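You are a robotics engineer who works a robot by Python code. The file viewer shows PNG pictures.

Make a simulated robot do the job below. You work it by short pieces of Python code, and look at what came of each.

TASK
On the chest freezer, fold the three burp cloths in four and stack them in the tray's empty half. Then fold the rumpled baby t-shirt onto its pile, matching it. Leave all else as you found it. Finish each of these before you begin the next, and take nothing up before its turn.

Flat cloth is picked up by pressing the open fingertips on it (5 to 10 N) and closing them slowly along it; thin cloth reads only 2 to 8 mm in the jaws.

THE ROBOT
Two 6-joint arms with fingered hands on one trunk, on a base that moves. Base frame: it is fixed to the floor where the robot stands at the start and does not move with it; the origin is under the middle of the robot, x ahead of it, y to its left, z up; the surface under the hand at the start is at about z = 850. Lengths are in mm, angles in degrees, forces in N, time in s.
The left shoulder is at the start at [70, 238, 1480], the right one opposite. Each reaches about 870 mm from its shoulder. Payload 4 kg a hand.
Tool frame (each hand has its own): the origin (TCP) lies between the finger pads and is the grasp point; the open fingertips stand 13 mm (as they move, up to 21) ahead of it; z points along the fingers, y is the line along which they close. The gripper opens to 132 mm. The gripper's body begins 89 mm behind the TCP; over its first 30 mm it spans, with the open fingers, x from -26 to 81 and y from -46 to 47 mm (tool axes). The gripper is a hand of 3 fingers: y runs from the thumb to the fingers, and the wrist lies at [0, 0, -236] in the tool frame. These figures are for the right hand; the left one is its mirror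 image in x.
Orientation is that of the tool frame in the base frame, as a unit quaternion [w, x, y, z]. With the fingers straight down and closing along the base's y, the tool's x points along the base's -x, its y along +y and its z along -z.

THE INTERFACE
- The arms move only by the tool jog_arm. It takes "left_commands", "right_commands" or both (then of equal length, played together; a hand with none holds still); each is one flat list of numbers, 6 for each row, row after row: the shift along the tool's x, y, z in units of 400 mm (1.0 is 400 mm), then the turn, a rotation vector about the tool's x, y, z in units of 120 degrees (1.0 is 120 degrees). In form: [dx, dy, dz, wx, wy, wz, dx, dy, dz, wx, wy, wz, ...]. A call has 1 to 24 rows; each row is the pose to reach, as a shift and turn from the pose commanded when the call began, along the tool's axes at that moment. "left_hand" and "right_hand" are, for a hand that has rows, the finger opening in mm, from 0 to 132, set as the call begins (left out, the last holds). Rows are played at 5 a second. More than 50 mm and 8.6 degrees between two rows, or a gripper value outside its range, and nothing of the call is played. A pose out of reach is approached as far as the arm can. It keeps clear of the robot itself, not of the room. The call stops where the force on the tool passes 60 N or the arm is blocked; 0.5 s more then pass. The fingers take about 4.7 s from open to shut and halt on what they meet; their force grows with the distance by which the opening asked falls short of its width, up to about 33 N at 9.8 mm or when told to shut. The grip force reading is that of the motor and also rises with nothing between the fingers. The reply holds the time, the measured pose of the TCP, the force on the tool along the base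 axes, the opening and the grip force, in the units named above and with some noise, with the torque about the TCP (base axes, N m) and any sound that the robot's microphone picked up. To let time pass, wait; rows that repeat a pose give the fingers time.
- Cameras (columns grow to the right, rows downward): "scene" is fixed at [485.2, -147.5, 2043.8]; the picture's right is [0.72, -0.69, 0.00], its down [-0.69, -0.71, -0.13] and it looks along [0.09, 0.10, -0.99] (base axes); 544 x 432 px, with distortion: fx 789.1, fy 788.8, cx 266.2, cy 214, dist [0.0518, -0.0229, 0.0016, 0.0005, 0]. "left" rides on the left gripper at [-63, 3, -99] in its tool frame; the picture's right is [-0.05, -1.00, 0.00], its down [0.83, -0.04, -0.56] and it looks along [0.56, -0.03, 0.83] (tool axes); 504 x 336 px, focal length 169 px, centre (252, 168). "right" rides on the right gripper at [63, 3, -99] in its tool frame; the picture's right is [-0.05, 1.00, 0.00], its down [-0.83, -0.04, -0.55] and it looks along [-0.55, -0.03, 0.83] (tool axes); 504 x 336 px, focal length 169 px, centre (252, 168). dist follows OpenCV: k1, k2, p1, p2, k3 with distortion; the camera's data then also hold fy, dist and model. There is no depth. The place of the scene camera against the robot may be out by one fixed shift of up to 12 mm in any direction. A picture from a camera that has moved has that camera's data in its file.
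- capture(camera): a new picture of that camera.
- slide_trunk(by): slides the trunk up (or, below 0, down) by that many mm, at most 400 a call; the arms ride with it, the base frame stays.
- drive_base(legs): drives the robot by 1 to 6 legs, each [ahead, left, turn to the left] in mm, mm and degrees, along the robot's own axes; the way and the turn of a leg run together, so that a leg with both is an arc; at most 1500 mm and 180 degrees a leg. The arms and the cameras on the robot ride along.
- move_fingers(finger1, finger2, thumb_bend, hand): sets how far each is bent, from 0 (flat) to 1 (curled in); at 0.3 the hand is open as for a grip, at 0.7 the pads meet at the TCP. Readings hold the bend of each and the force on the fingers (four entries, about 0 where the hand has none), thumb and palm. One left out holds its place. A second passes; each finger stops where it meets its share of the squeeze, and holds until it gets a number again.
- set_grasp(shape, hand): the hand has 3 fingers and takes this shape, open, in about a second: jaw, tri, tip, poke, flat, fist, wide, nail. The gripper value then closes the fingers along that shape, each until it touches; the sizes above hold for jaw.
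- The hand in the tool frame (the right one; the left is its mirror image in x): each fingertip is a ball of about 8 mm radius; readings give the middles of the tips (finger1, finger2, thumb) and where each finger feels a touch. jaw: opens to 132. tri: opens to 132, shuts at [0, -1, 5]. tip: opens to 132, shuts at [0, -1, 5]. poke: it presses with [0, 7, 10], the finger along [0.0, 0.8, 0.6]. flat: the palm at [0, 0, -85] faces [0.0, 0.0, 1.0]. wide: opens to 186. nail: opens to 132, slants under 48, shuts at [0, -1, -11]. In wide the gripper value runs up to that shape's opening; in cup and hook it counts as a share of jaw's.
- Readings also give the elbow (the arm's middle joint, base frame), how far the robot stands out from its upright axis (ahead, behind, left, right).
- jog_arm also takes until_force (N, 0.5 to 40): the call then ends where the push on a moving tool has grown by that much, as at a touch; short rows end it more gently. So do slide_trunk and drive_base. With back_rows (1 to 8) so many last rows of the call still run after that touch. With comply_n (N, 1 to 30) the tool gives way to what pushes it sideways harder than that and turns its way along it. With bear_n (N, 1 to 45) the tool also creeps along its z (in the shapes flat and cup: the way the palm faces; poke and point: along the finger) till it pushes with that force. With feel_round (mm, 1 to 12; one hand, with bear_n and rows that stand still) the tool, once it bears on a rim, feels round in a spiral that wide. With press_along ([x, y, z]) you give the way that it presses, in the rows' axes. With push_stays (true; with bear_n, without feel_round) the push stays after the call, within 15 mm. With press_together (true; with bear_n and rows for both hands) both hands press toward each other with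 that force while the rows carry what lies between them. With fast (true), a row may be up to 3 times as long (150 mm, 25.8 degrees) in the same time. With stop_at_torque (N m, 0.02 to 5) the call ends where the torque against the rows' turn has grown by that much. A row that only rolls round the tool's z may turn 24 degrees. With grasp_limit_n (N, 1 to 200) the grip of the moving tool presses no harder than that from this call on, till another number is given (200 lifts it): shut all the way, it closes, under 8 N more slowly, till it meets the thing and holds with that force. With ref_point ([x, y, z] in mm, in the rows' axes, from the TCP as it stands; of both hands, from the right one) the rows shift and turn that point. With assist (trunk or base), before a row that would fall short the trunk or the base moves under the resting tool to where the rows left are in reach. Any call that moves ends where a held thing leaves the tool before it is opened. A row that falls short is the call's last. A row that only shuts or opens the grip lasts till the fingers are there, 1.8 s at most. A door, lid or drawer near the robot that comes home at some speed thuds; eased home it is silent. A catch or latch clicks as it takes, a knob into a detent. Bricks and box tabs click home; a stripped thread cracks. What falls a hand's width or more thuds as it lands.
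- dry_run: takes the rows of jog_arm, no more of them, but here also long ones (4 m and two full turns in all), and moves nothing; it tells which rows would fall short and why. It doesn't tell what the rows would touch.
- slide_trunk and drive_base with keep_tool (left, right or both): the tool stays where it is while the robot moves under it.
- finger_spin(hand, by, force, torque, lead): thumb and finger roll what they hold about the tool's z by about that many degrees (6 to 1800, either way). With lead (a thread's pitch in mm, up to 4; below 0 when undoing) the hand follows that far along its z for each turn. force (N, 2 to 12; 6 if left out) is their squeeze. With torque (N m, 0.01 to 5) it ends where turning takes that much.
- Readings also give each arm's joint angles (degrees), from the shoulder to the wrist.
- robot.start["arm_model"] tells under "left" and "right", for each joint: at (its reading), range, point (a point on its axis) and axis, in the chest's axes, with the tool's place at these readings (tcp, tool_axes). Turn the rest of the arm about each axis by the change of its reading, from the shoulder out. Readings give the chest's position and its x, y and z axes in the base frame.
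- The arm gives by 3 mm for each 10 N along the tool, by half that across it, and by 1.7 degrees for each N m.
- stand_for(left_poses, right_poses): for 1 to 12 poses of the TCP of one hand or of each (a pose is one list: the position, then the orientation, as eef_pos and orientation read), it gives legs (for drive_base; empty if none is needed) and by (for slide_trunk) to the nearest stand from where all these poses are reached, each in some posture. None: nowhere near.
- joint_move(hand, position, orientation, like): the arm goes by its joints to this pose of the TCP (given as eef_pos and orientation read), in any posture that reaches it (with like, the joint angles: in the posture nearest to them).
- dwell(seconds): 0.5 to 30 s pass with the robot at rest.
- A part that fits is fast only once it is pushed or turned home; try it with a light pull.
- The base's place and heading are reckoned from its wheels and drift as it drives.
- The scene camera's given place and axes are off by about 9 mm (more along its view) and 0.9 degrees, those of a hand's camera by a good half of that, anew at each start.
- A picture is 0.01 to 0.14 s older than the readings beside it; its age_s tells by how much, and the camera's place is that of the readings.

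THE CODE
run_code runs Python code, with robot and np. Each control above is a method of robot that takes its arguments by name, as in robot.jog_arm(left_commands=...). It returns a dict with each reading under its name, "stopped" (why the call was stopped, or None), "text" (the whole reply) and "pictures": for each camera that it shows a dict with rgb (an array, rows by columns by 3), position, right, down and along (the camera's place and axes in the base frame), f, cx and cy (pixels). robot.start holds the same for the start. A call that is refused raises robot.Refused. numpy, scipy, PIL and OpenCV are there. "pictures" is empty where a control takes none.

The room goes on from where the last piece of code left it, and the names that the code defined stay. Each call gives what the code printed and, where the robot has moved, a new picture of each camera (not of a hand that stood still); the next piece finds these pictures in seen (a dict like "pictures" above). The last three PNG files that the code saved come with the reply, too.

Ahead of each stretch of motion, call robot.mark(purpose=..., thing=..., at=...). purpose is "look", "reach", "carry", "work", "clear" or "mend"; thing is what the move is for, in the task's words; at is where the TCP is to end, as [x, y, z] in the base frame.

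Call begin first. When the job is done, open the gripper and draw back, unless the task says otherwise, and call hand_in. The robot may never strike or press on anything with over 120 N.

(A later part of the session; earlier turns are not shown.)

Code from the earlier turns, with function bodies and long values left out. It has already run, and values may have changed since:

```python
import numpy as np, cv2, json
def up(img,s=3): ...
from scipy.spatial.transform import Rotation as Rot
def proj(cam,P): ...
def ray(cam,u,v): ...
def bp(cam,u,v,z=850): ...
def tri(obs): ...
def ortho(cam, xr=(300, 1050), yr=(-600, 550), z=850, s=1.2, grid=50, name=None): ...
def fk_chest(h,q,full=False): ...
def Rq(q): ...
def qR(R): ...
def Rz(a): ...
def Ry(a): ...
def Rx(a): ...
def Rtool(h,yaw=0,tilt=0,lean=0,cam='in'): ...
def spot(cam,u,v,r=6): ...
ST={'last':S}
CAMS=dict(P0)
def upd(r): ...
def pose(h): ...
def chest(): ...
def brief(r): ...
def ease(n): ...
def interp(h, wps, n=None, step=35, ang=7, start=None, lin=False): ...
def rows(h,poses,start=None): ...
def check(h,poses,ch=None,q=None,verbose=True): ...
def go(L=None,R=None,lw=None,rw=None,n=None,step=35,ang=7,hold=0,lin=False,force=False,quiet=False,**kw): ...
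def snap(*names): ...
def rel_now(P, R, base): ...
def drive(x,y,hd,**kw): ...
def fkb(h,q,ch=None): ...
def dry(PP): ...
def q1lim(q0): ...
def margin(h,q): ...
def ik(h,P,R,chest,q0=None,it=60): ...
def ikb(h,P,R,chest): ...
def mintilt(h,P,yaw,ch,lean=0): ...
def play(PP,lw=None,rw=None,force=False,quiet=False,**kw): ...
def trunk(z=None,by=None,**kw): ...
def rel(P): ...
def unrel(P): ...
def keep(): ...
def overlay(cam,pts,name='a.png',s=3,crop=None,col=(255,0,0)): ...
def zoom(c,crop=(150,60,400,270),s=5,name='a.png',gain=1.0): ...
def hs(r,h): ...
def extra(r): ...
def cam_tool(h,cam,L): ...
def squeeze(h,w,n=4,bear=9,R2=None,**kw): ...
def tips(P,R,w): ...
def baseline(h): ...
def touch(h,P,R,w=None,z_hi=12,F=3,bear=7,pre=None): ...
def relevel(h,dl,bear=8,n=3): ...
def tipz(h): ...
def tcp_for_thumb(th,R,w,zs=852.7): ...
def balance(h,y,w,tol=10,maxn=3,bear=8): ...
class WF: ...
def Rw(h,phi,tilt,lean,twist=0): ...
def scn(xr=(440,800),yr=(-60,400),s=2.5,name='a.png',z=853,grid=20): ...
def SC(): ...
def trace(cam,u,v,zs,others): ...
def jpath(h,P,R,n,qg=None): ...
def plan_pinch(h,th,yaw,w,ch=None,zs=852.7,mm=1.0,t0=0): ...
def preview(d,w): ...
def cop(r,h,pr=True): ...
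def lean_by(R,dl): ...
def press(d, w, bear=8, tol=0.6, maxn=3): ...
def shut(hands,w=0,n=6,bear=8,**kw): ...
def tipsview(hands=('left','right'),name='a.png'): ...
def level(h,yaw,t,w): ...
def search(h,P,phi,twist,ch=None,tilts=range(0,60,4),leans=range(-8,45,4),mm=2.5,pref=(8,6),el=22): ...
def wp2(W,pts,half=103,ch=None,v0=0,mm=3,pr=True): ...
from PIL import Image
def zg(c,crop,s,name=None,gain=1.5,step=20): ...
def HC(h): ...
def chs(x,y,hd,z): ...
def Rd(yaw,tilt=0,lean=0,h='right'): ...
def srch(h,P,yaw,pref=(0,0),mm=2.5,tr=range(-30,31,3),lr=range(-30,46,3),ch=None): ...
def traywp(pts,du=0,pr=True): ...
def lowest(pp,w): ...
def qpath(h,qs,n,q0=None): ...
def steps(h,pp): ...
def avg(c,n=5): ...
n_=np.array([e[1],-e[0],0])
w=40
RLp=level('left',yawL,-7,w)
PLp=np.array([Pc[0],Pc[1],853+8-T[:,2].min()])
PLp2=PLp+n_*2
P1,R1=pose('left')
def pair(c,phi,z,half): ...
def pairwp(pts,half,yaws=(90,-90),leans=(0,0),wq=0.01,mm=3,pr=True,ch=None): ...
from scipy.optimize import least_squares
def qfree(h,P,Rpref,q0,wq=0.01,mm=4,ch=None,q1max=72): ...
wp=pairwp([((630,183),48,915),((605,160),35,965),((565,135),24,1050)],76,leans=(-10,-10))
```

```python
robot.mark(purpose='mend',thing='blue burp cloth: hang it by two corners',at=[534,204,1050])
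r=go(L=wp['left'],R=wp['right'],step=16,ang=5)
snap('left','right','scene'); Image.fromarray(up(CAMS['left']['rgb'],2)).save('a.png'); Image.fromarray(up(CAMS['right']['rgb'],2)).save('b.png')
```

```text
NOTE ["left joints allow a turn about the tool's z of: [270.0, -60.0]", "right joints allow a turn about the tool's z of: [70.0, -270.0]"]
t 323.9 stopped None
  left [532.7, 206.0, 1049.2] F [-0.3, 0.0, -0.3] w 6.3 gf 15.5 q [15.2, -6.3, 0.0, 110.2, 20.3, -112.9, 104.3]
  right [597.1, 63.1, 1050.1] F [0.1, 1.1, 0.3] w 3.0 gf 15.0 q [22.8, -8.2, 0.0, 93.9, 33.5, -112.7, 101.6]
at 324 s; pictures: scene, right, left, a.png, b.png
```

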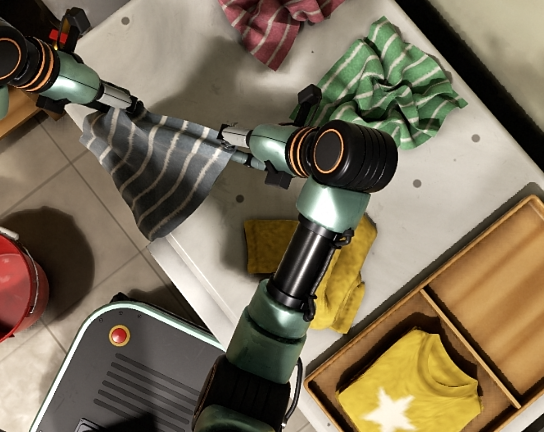

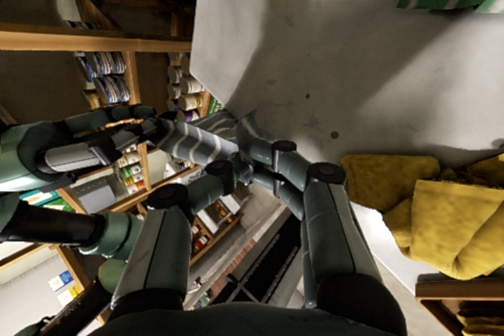

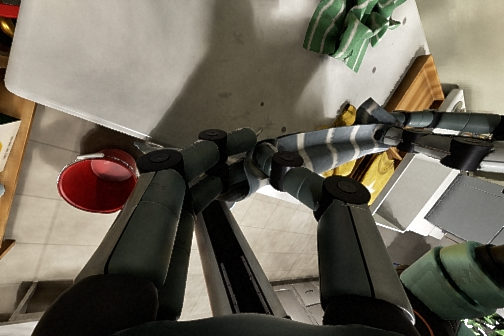

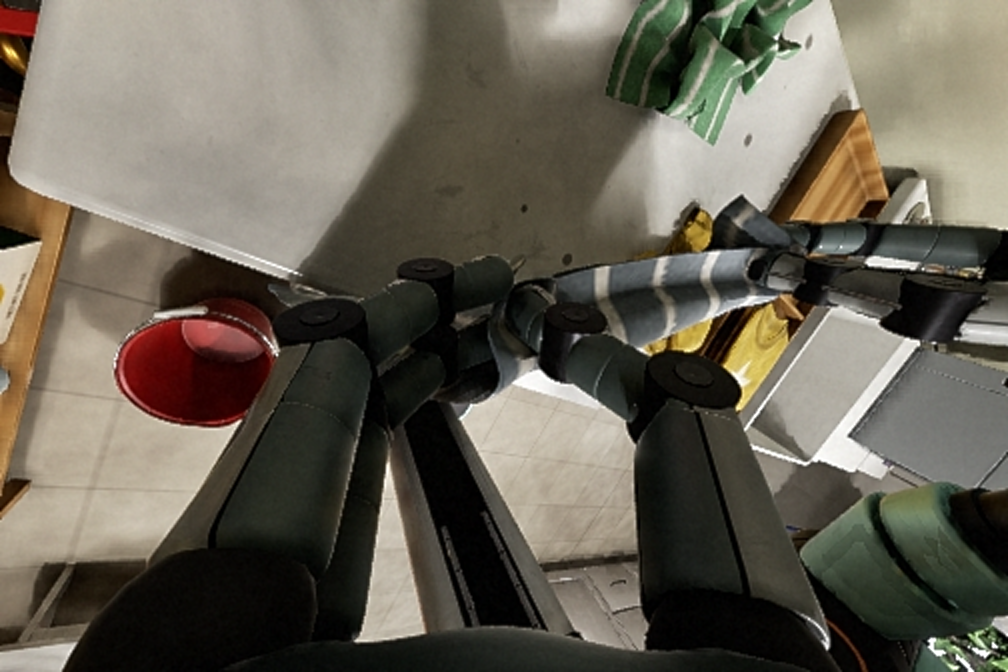

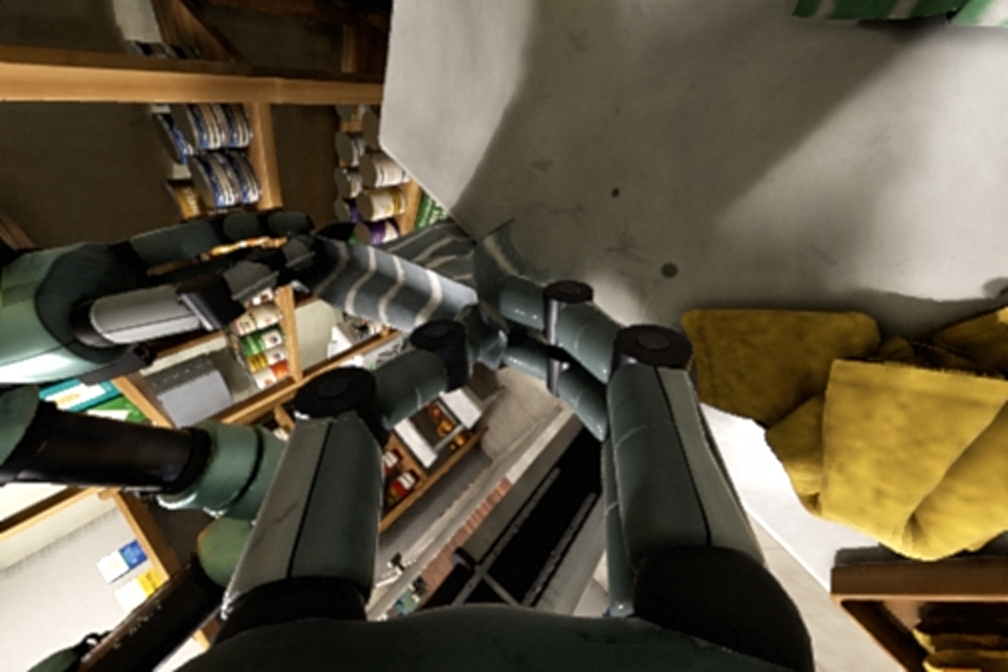

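```python
avg('scene'); zg('scene',(55,80,265,260),5,'a.png',1.6,step=500); avg('right'); zg('right',(130,90,330,220),5,'b.png',1.8,step=500);avg('left'); zg('left',(120,90,420,230),3.5,'c.png',1.8,step=500);
```

```text
at 324 s; pictures: a.png, b.png, c.png
```

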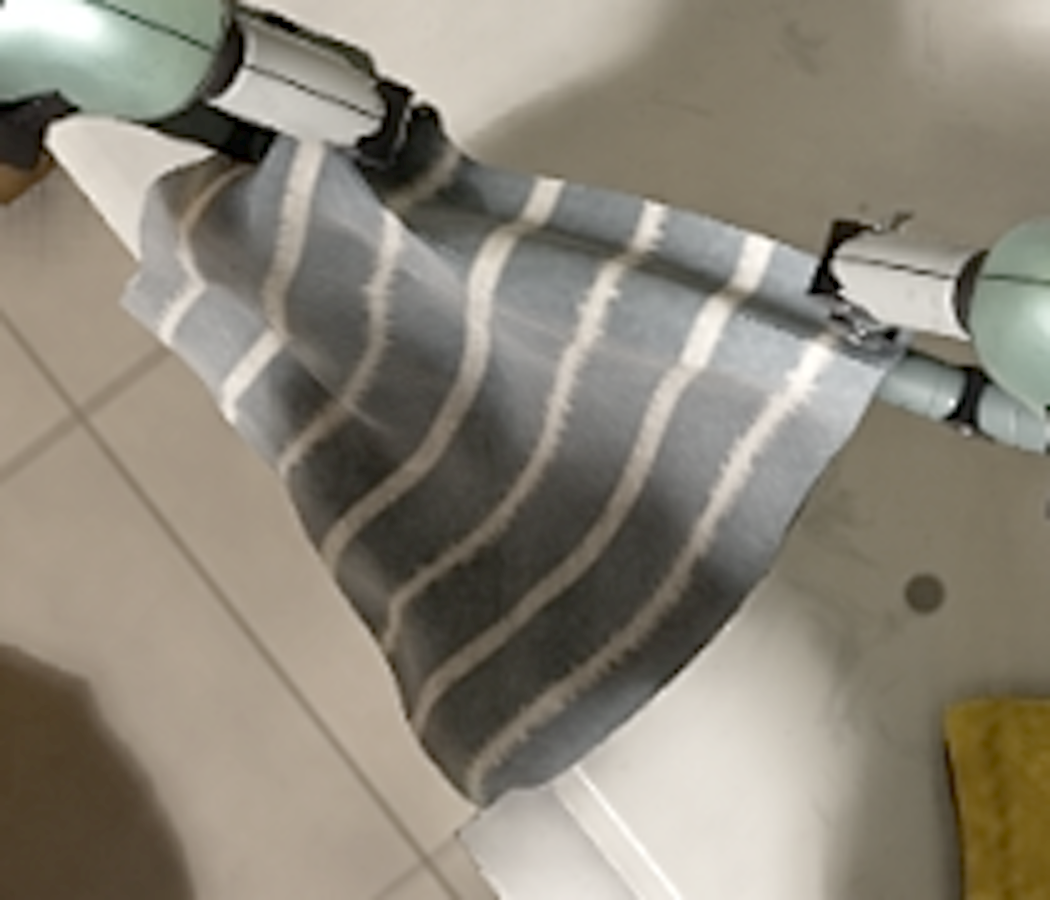

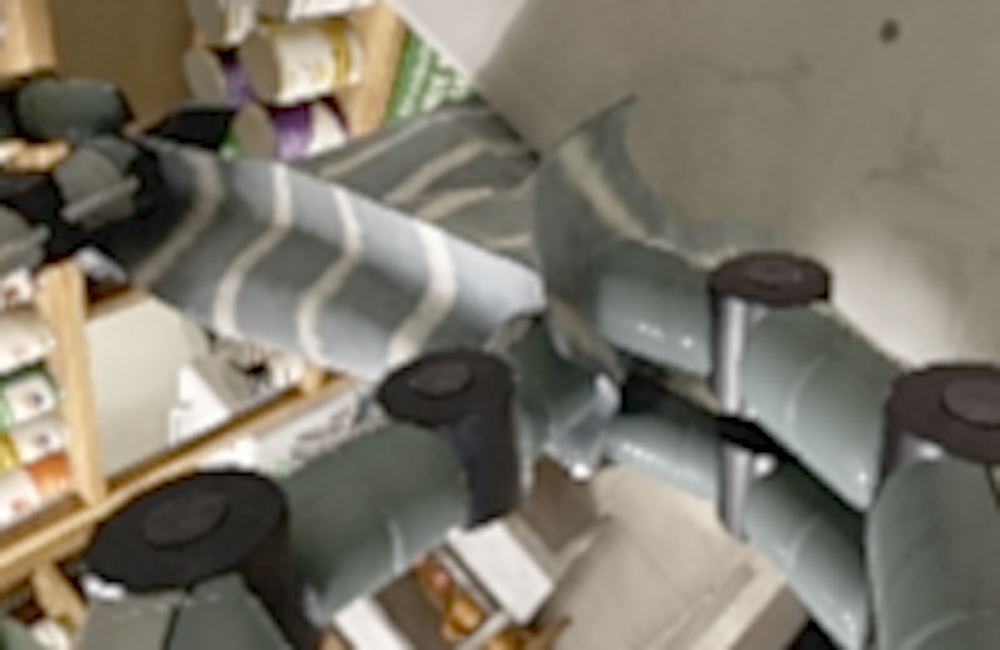

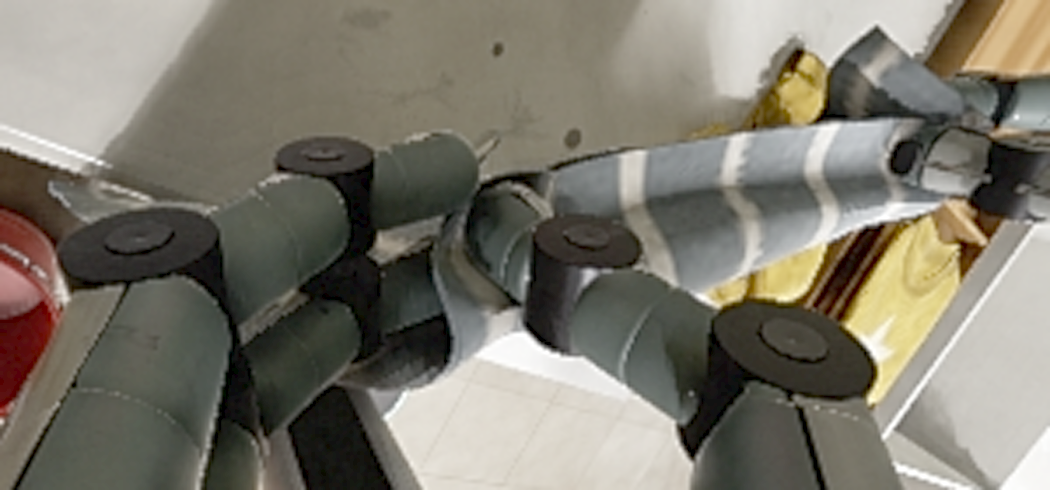

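```python
robot.mark(purpose='mend',thing="blue burp cloth: hang it free before the lid's edge",at=[400,260,1075])
drive(-30,-88,28)
wp=pairwp([((405,178),10,1078)],76.5,leans=(-10,-10))
r=go(L=wp['left'],R=wp['right'],step=12,ang=4,hold=2)
avg('scene',3);avg('left',3);avg('right',3); zg('scene',(0,80,210,290),4.5,'a.png',1.6,step=500); Image.fromarray(up(CAMS['left']['rgb'],2)).save('b.png'); Image.fromarray(up(CAMS['right']['rgb'],2)).save('c.png')
```

```text
t 326.4 stopped None
  left [362.4, 244.4, 1049.4] F [-0.5, 0.3, -0.3] w 6.3 gf 14.8 q [15.2, -6.3, 0.0, 110.1, 20.4, -112.9, 104.3]
  right [444.4, 111.3, 1050.2] F [0.0, 1.3, 0.1] w 3.0 gf 14.9 q [22.8, -8.3, 0.0, 93.8, 33.4, -112.6, 101.5]
[-25.0, -87.9, 27.6] [-26.2, -85.0, 1402.9]
left [ 392.  253. 1078.] 0.5 22 [21, -7, 0, 107, 19, -112, 86] | right [ 418.  103. 1078.] 0.3 35 [18, -7, 0, 103, 41, -112, 126] | 
NOTE ["left joints allow a turn about the tool's z of: [250.0, -80.0]", "right joints allow a turn about the tool's z of: [40.0, -290.0]"]
t 328.5 stopped None
  left [392.4, 252.7, 1078.5] F [-0.3, -0.1, -0.2] w 6.3 gf 15.0 q [20.3, -7.7, 0.0, 108.2, 18.4, -112.7, 86.1]
  right [418.3, 102.6, 1077.6] F [0.4, 1.3, 0.1] w 3.0 gf 14.7 q [17.0, -7.0, 0.0, 104.7, 41.2, -112.3, 126.1]
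at 330 s; pictures: scene, right, left, a.png, b.png, c.png
```

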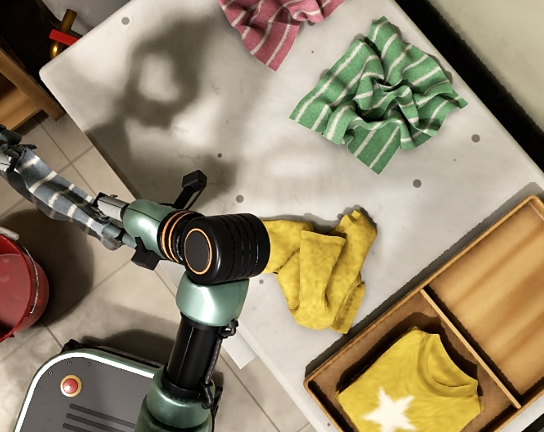

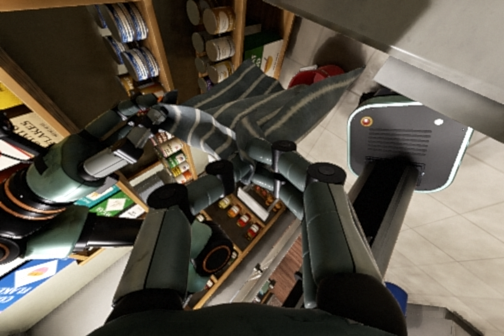

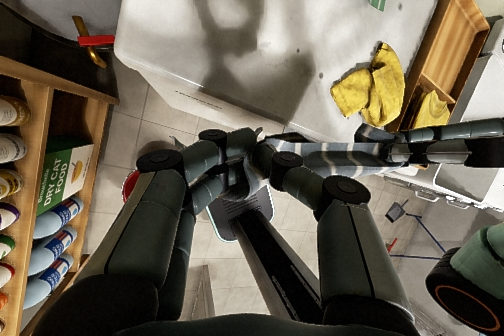

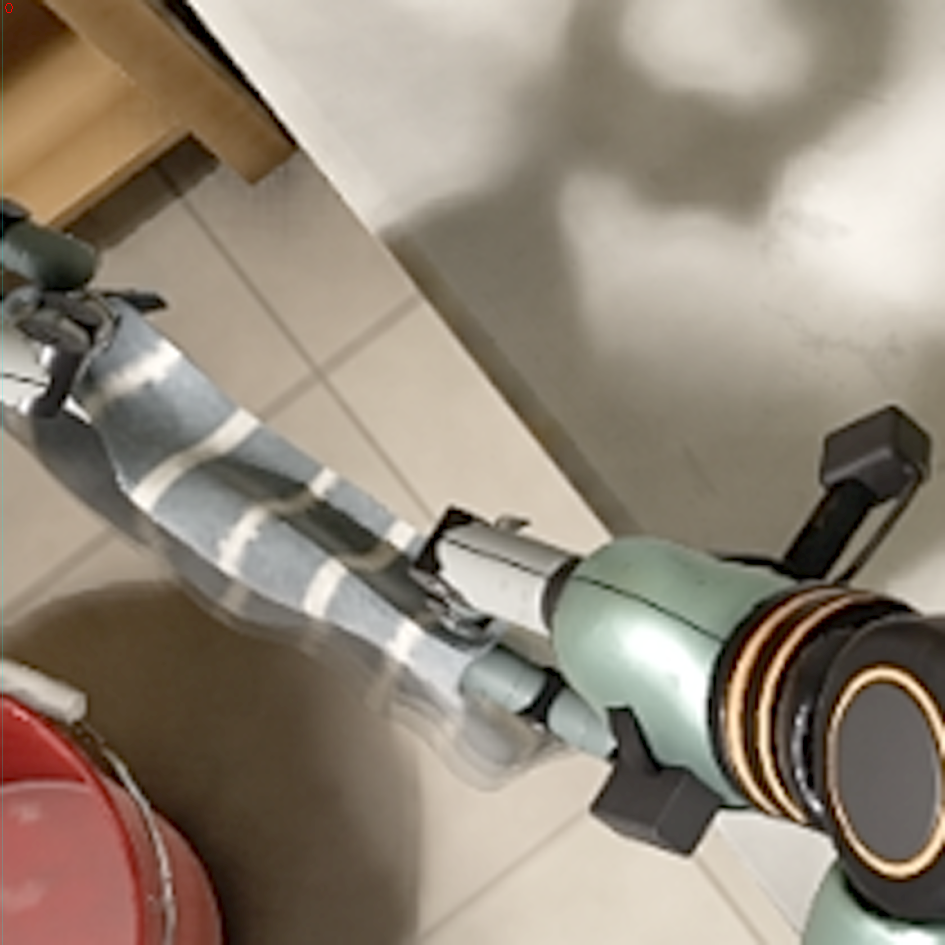

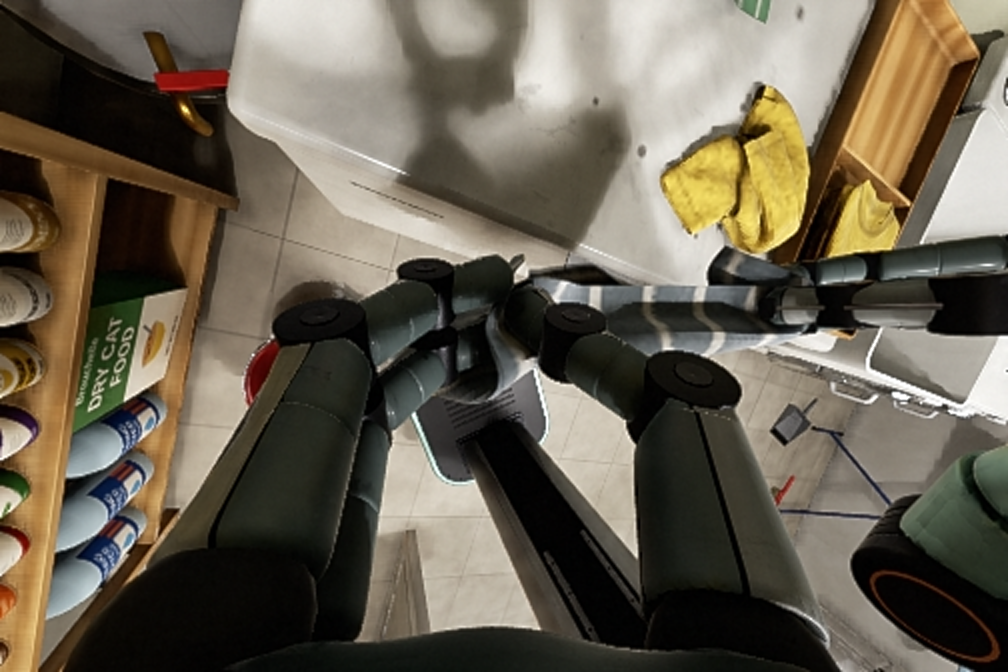

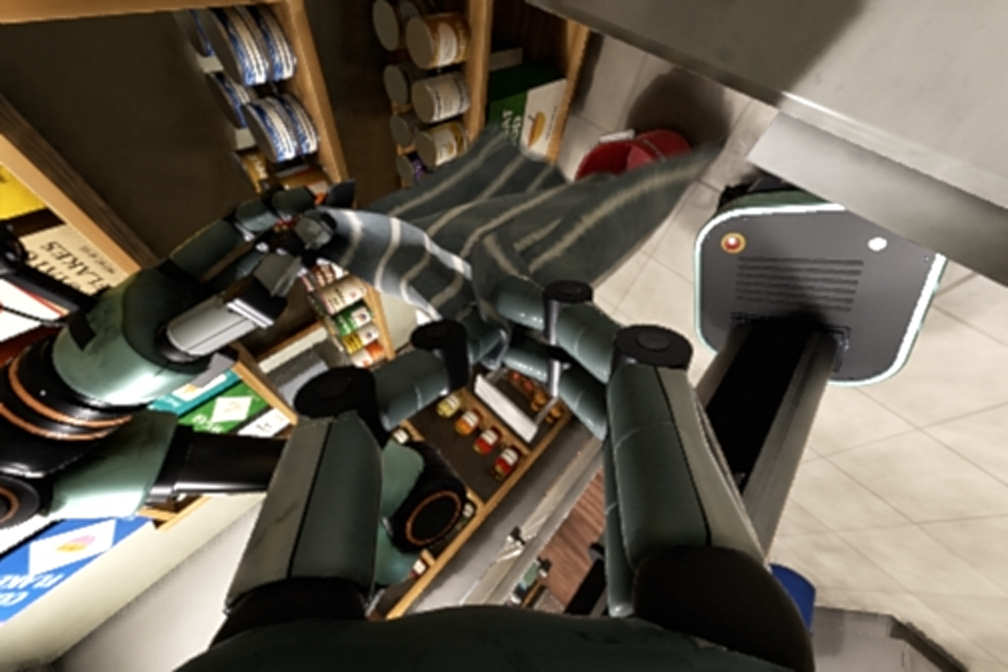

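```python
robot.mark(purpose='work',thing='blue burp cloth: lay its lower half flat',at=[520,270,1078])
drive(90,-74,28)
avg('scene',1);avg('left',1);avg('right',1); zg('scene',(40,50,260,290),4.2,'a.png',1.6,step=500); Image.fromarray(up(CAMS['right']['rgb'],2)).save('c.png')
```

```text
t 331.7 stopped None
  left [503.7, 268.9, 1078.4] F [-0.5, 0.3, 0.0] w 6.3 gf 15.2 q [20.2, -7.6, 0.0, 108.4, 18.6, -112.8, 86.3]
  right [531.2, 118.4, 1077.6] F [0.0, 1.2, 1.1] w 3.0 gf 14.8 q [17.0, -7.0, 0.0, 104.8, 41.3, -112.3, 126.1]
[86.3, -74.5, 27.8] [88.8, -71.5, 1402.9]
at 332 s; pictures: scene, right, left, a.png, c.png
```

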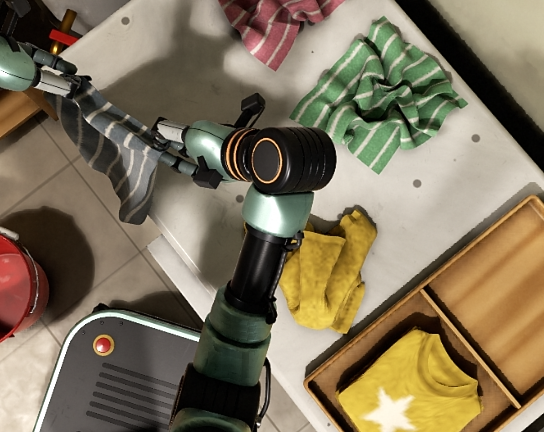

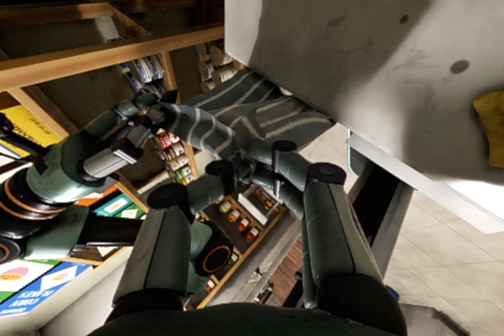

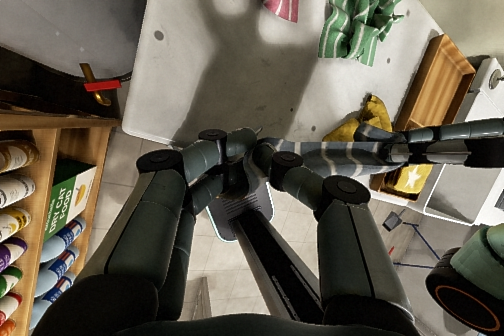

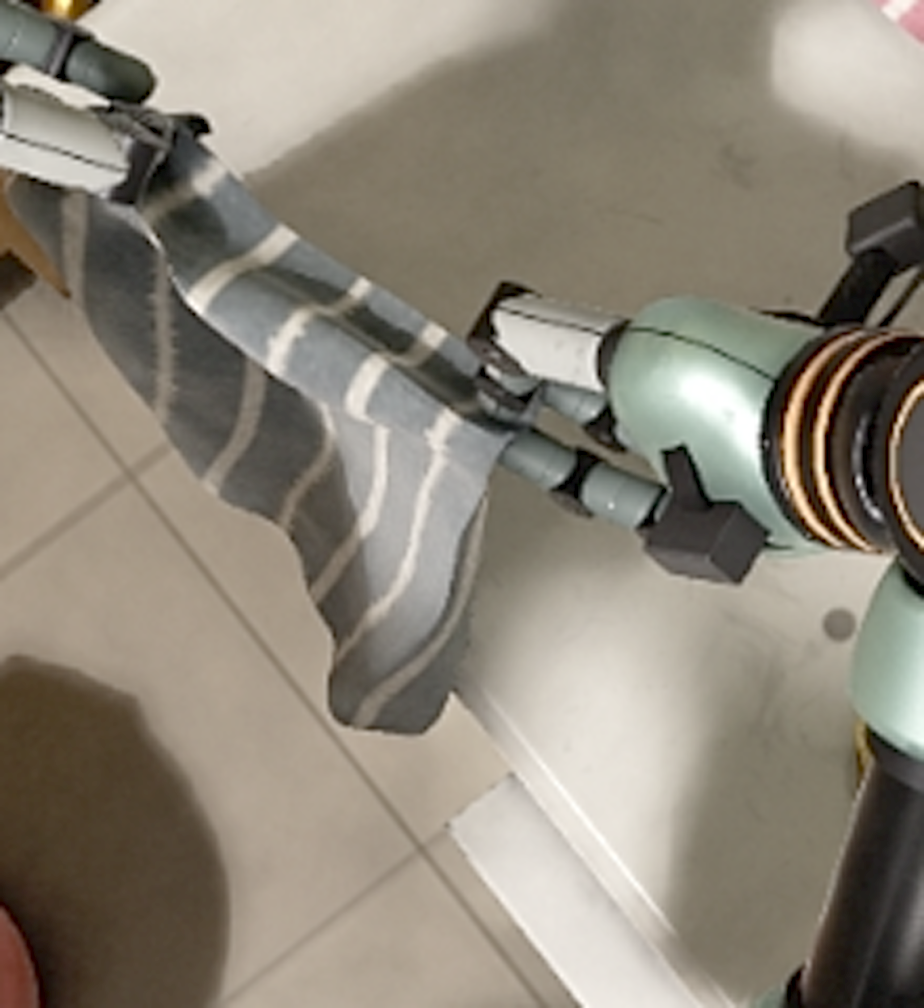

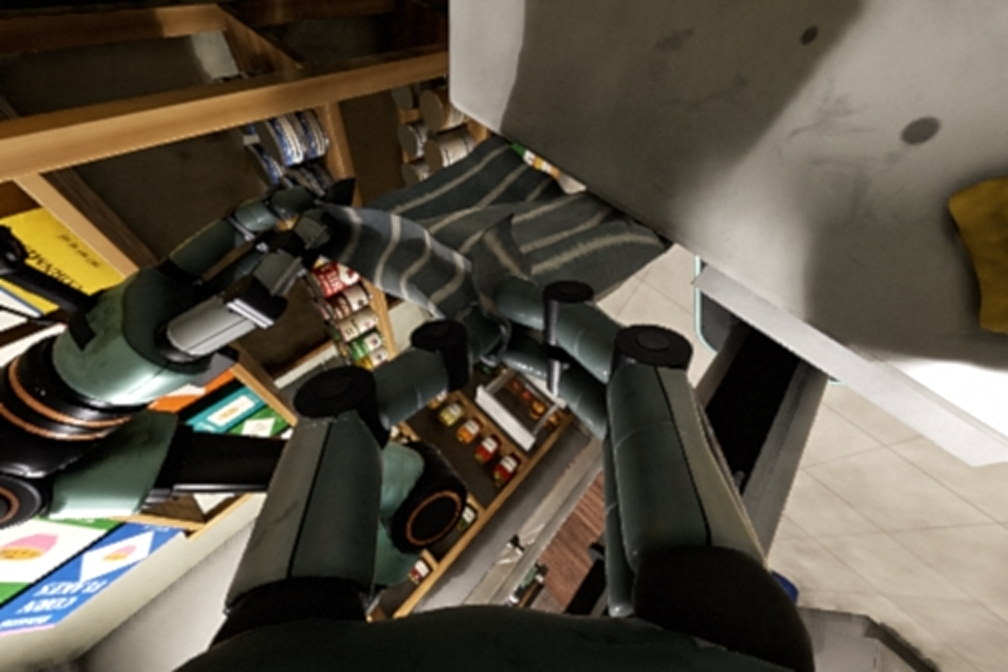

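```python
wp=pairwp([((565,215),10,1066),((625,215),8,1025)],77,leans=(-10,-10))
r=go(L=wp['left'],R=wp['right'],step=12,ang=4,hold=1)
avg('scene',1);avg('left',1);avg('right',1); scn((380,800),(-40,420),2,'a.png'); Image.fromarray(up(CAMS['right']['rgb'],2)).save('c.png')
```

```text
left [ 552.  291. 1066.] 0.1 12 [33, -11, 0, 88, 7, -112, 81] | right [ 578.  139. 1066.] 0.2 27 [27, -9, 0, 90, 31, -112, 125] | 
left [ 614.  291. 1025.] 0.0 1 [52, -13, 0, 47, 2, -100, 81] | right [ 636.  139. 1025.] 0.1 10 [39, -12, 0, 68, 9, -109, 120] | 
NOTE ["left joints allow a turn about the tool's z of: [250.0, -90.0]", "right joints allow a turn about the tool's z of: [50.0, -290.0]"]
t 336.4 stopped None
  left [614.0, 291.5, 1024.8] F [-0.2, -0.9, -0.1] w 4.2 gf 15.1 q [51.1, -13.0, 0.0, 49.0, 1.8, -101.0, 80.7]
  right [635.2, 138.4, 1025.7] F [0.3, 1.2, 0.2] w 3.0 gf 15.2 q [38.3, -12.2, 0.0, 70.9, 8.6, -110.0, 119.7]
at 337 s; pictures: scene, right, left, a.png, c.png
```

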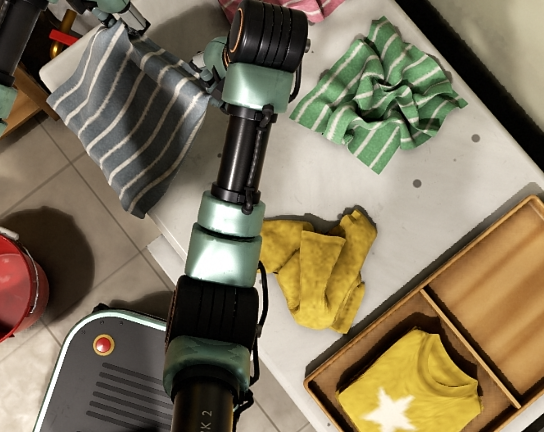

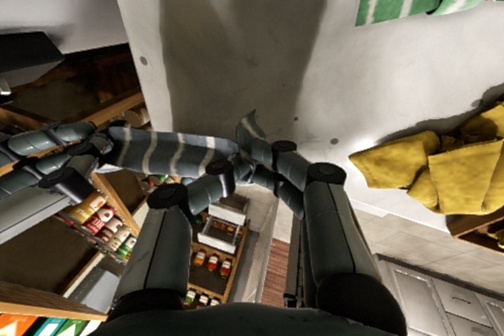

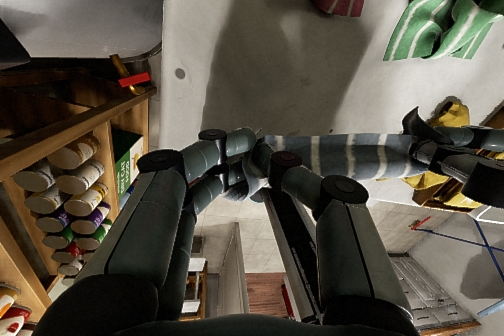

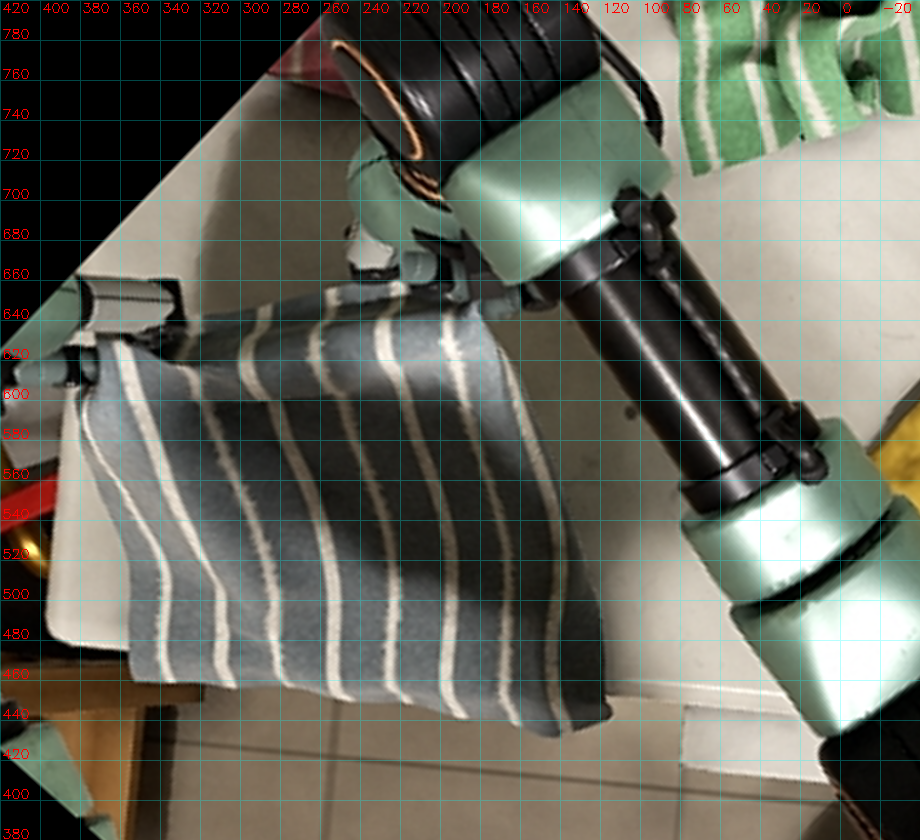

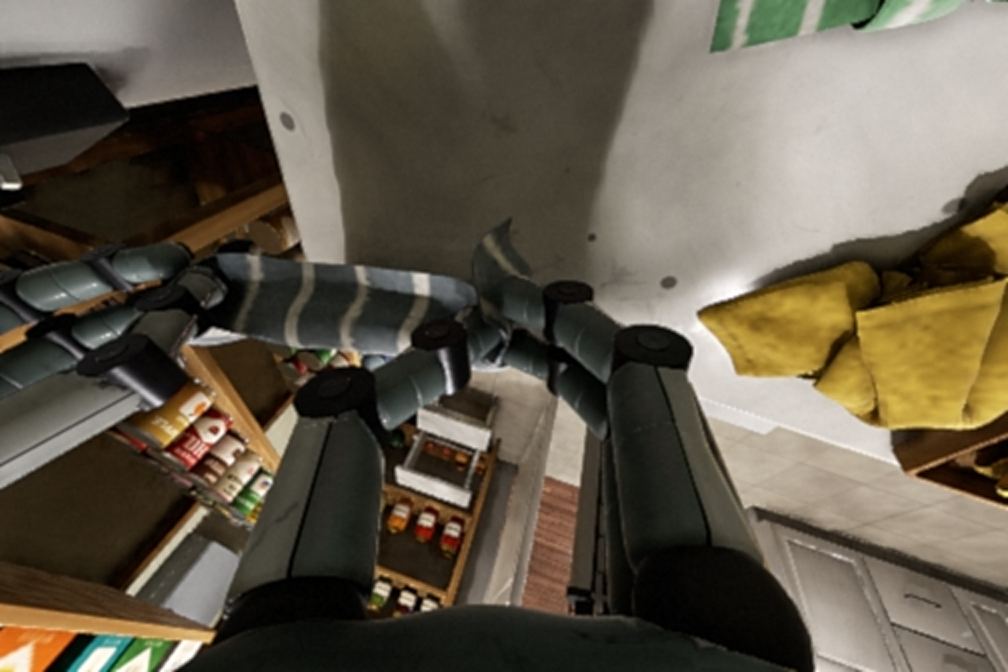

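```python
avg('scene',6); zg('scene',(95,110,225,240),8,'a.png',1.7,step=500);
```

```text
at 337 s; pictures: a.png
```

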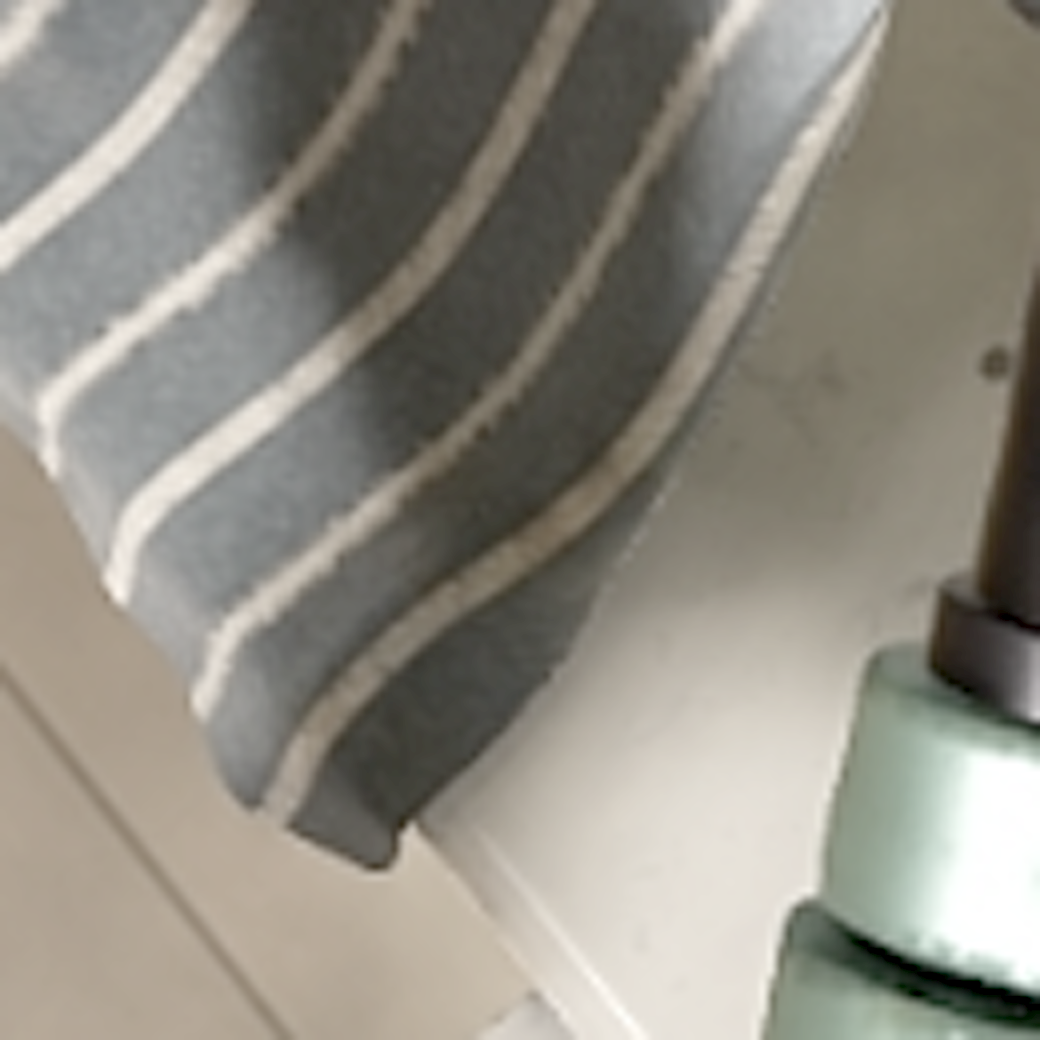

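```python
wp=pairwp([((662,216),10,975),((666,240),14,955),((662,268),16,950)],76.5,leans=(-5,0))
```

```text
left [649. 291. 975.] 0.0 6 [57, -14, 0, 28, -3, -81, 85] | right [675. 141. 975.] 0.0 3 [48, -15, 0, 44, -7, -96, 118] | 
left [647. 314. 955.] 0.1 8 [55, -12, 0, 28, -2, -76, 87] | right [685. 166. 955.] 0.0 1 [55, -16, 0, 29, -9, -84, 118] | 
left [641. 342. 950.] 0.1 9 [55, -10, 0, 28, -1, -75, 86] | right [683. 194. 950.] 0.1 8 [54, -16, 0, 28, -3, -78, 115] |
at 337 s; pictures: none, as the robot has not moved
```

```python
r=go(L=wp['left'],R=wp['right'],step=12,ang=4,hold=1)
avg('scene',3); scn((400,760),(60,420),2.6,'a.png')
```

```text
NOTE ["left joints allow a turn about the tool's z of: [250.0, -80.0]", "right joints allow a turn about the tool's z of: [50.0, -280.0]"]
t 340.5 stopped None
  left [641.1, 341.1, 950.3] F [0.0, -0.8, 0.2] w 4.0 gf 14.8 q [53.1, -10.2, 0.0, 32.3, -1.0, -76.9, 86.2]
  right [683.1, 194.6, 949.5] F [-0.1, 0.8, 0.2] w 3.0 gf 15.4 q [52.7, -16.0, 0.0, 31.8, -3.9, -80.4, 115.0]
at 341 s; pictures: scene, right, left, a.png
```

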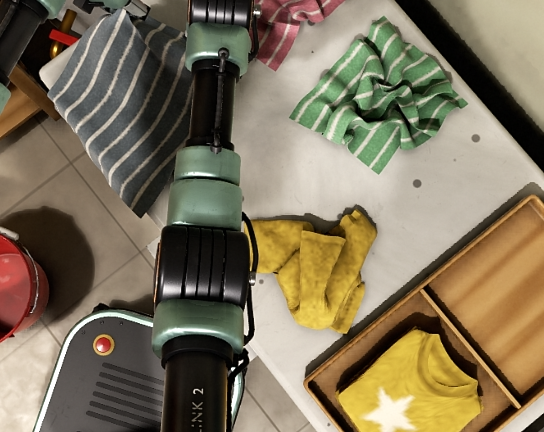

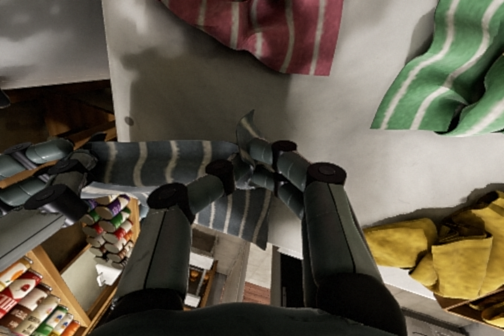

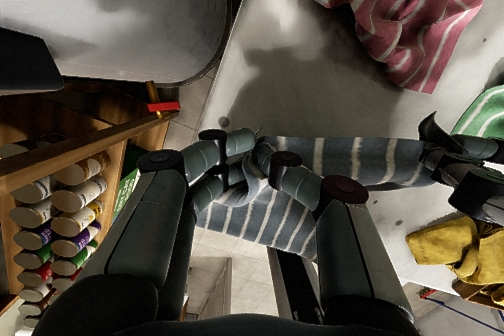

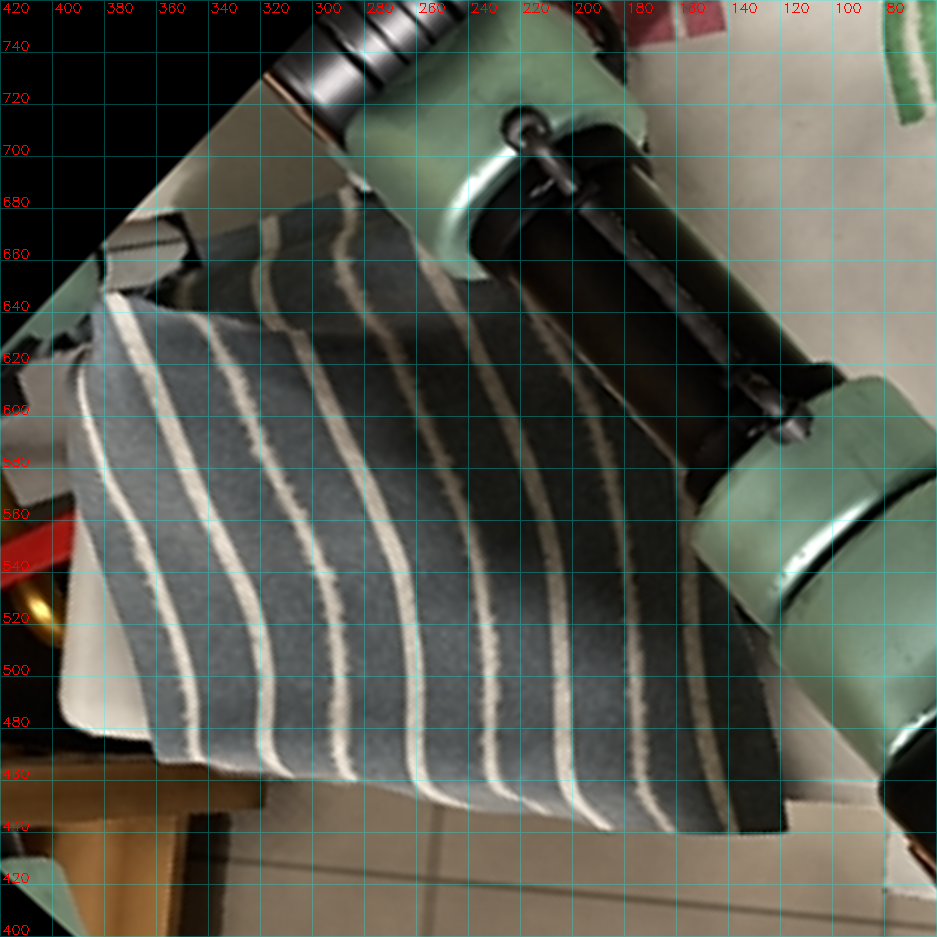

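```python
wp=pairwp([((655,275),14,1010),((640,280),12,1075)],76.5,leans=(-5,0))
r=go(L=wp['left'],R=wp['right'],step=12,ang=4,hold=1)
avg('scene',3); scn((400,760),(60,420),2.6,'a.png'); snap('left','right'); zg('right',(150,130,350,290),4,'b.png',1.7,step=500);zg('left',(150,130,400,290),4,'c.png',1.7,step=500);
```

```text
left [ 636.  349. 1010.] 0.0 4 [61, -9, 0, 28, 0, -86, 84] | right [ 674.  201. 1010.] 0.0 6 [60, -17, 0, 28, -2, -89, 119] | 
left [ 624.  355. 1075.] 0.0 0 [64, -9, 0, 34, 1, -99, 82] | right [ 656.  205. 1075.] 0.1 10 [66, -18, 0, 28, 1, -101, 123] | 
NOTE ["left joints allow a turn about the tool's z of: [250.0, -90.0]", "right joints allow a turn about the tool's z of: [50.0, -290.0]"]
t 343.9 stopped None
  left [624.5, 355.6, 1074.8] F [0.0, -1.1, -0.3] w 4.0 gf 15.1 q [64.1, -9.0, 0.0, 34.9, 0.8, -100.4, 82.3]
  right [655.8, 205.6, 1075.3] F [-0.1, 1.0, 0.2] w 3.0 gf 15.5 q [63.6, -18.5, 0.0, 33.5, -0.2, -103.2, 122.8]
at 345 s; pictures: scene, right, left, a.png, b.png, c.png
```

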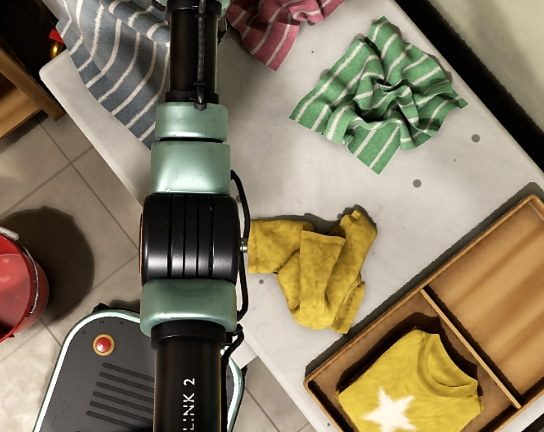

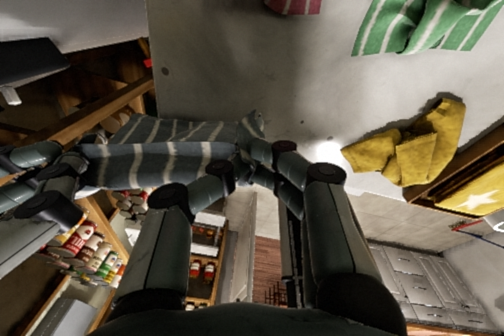

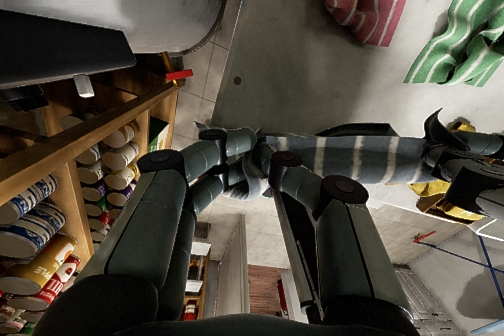

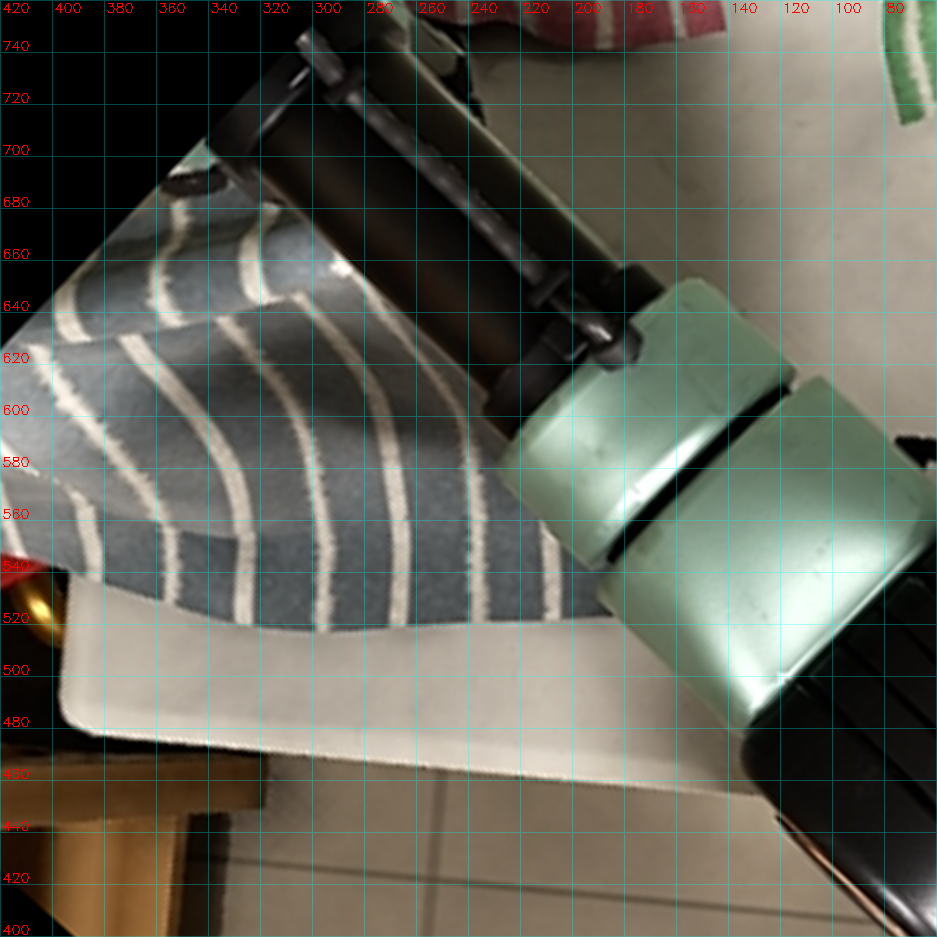

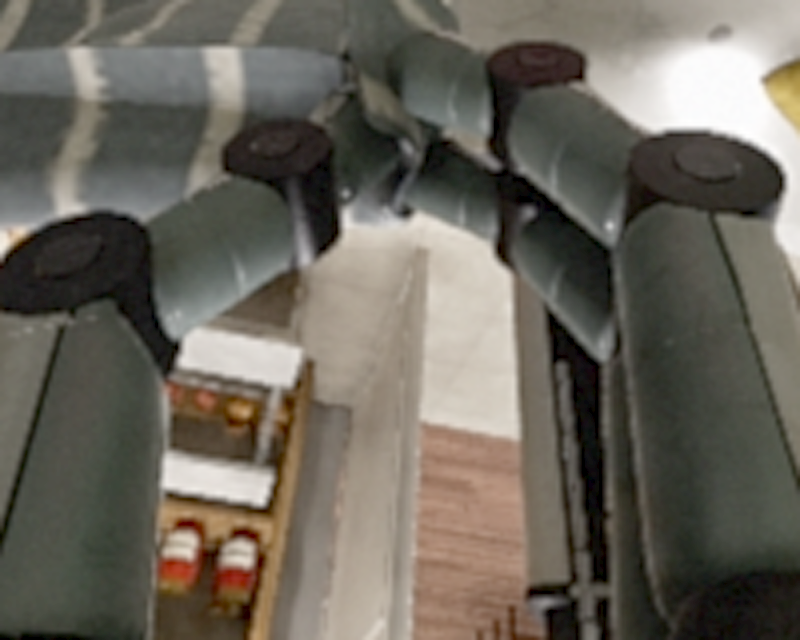

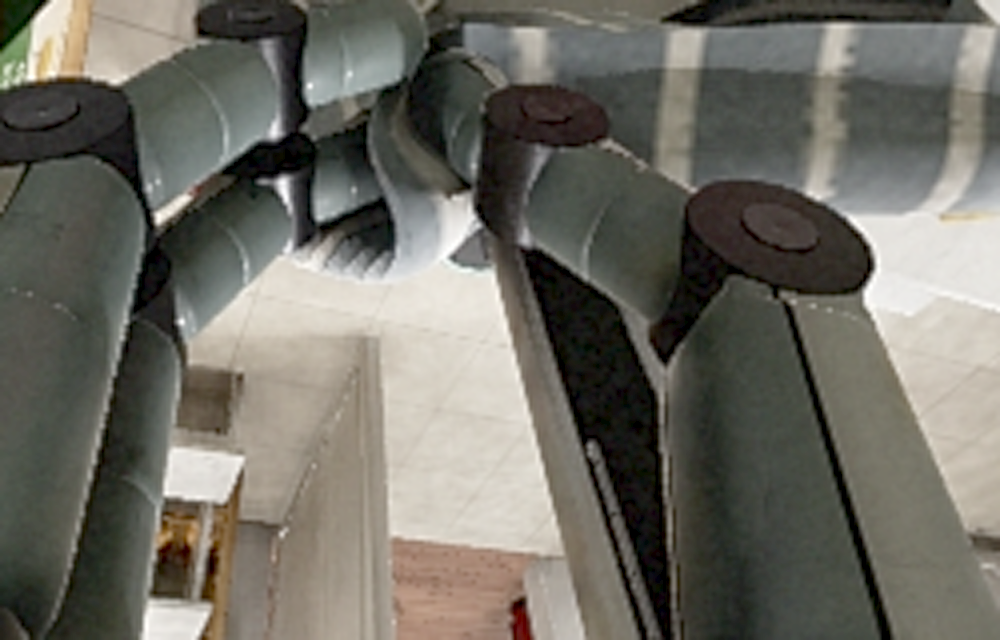

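```python
avg('right',6); zg('right',(90,85,290,175),5.2,'a.png',1.8,step=500);avg('left',4); zg('left',(280,95,480,160),5.2,'b.png',2.0,step=500);
c=HC('right'); print([bp(c,u,v,853).round() for u,v in ((140,113),(240,122),(262,114),(265,135))])
```

```text
[array([549., 428., 853.]), array([567., 227., 853.]), array([591., 187., 853.]), array([547., 172., 853.])]
at 345 s; pictures: a.png, b.png
```

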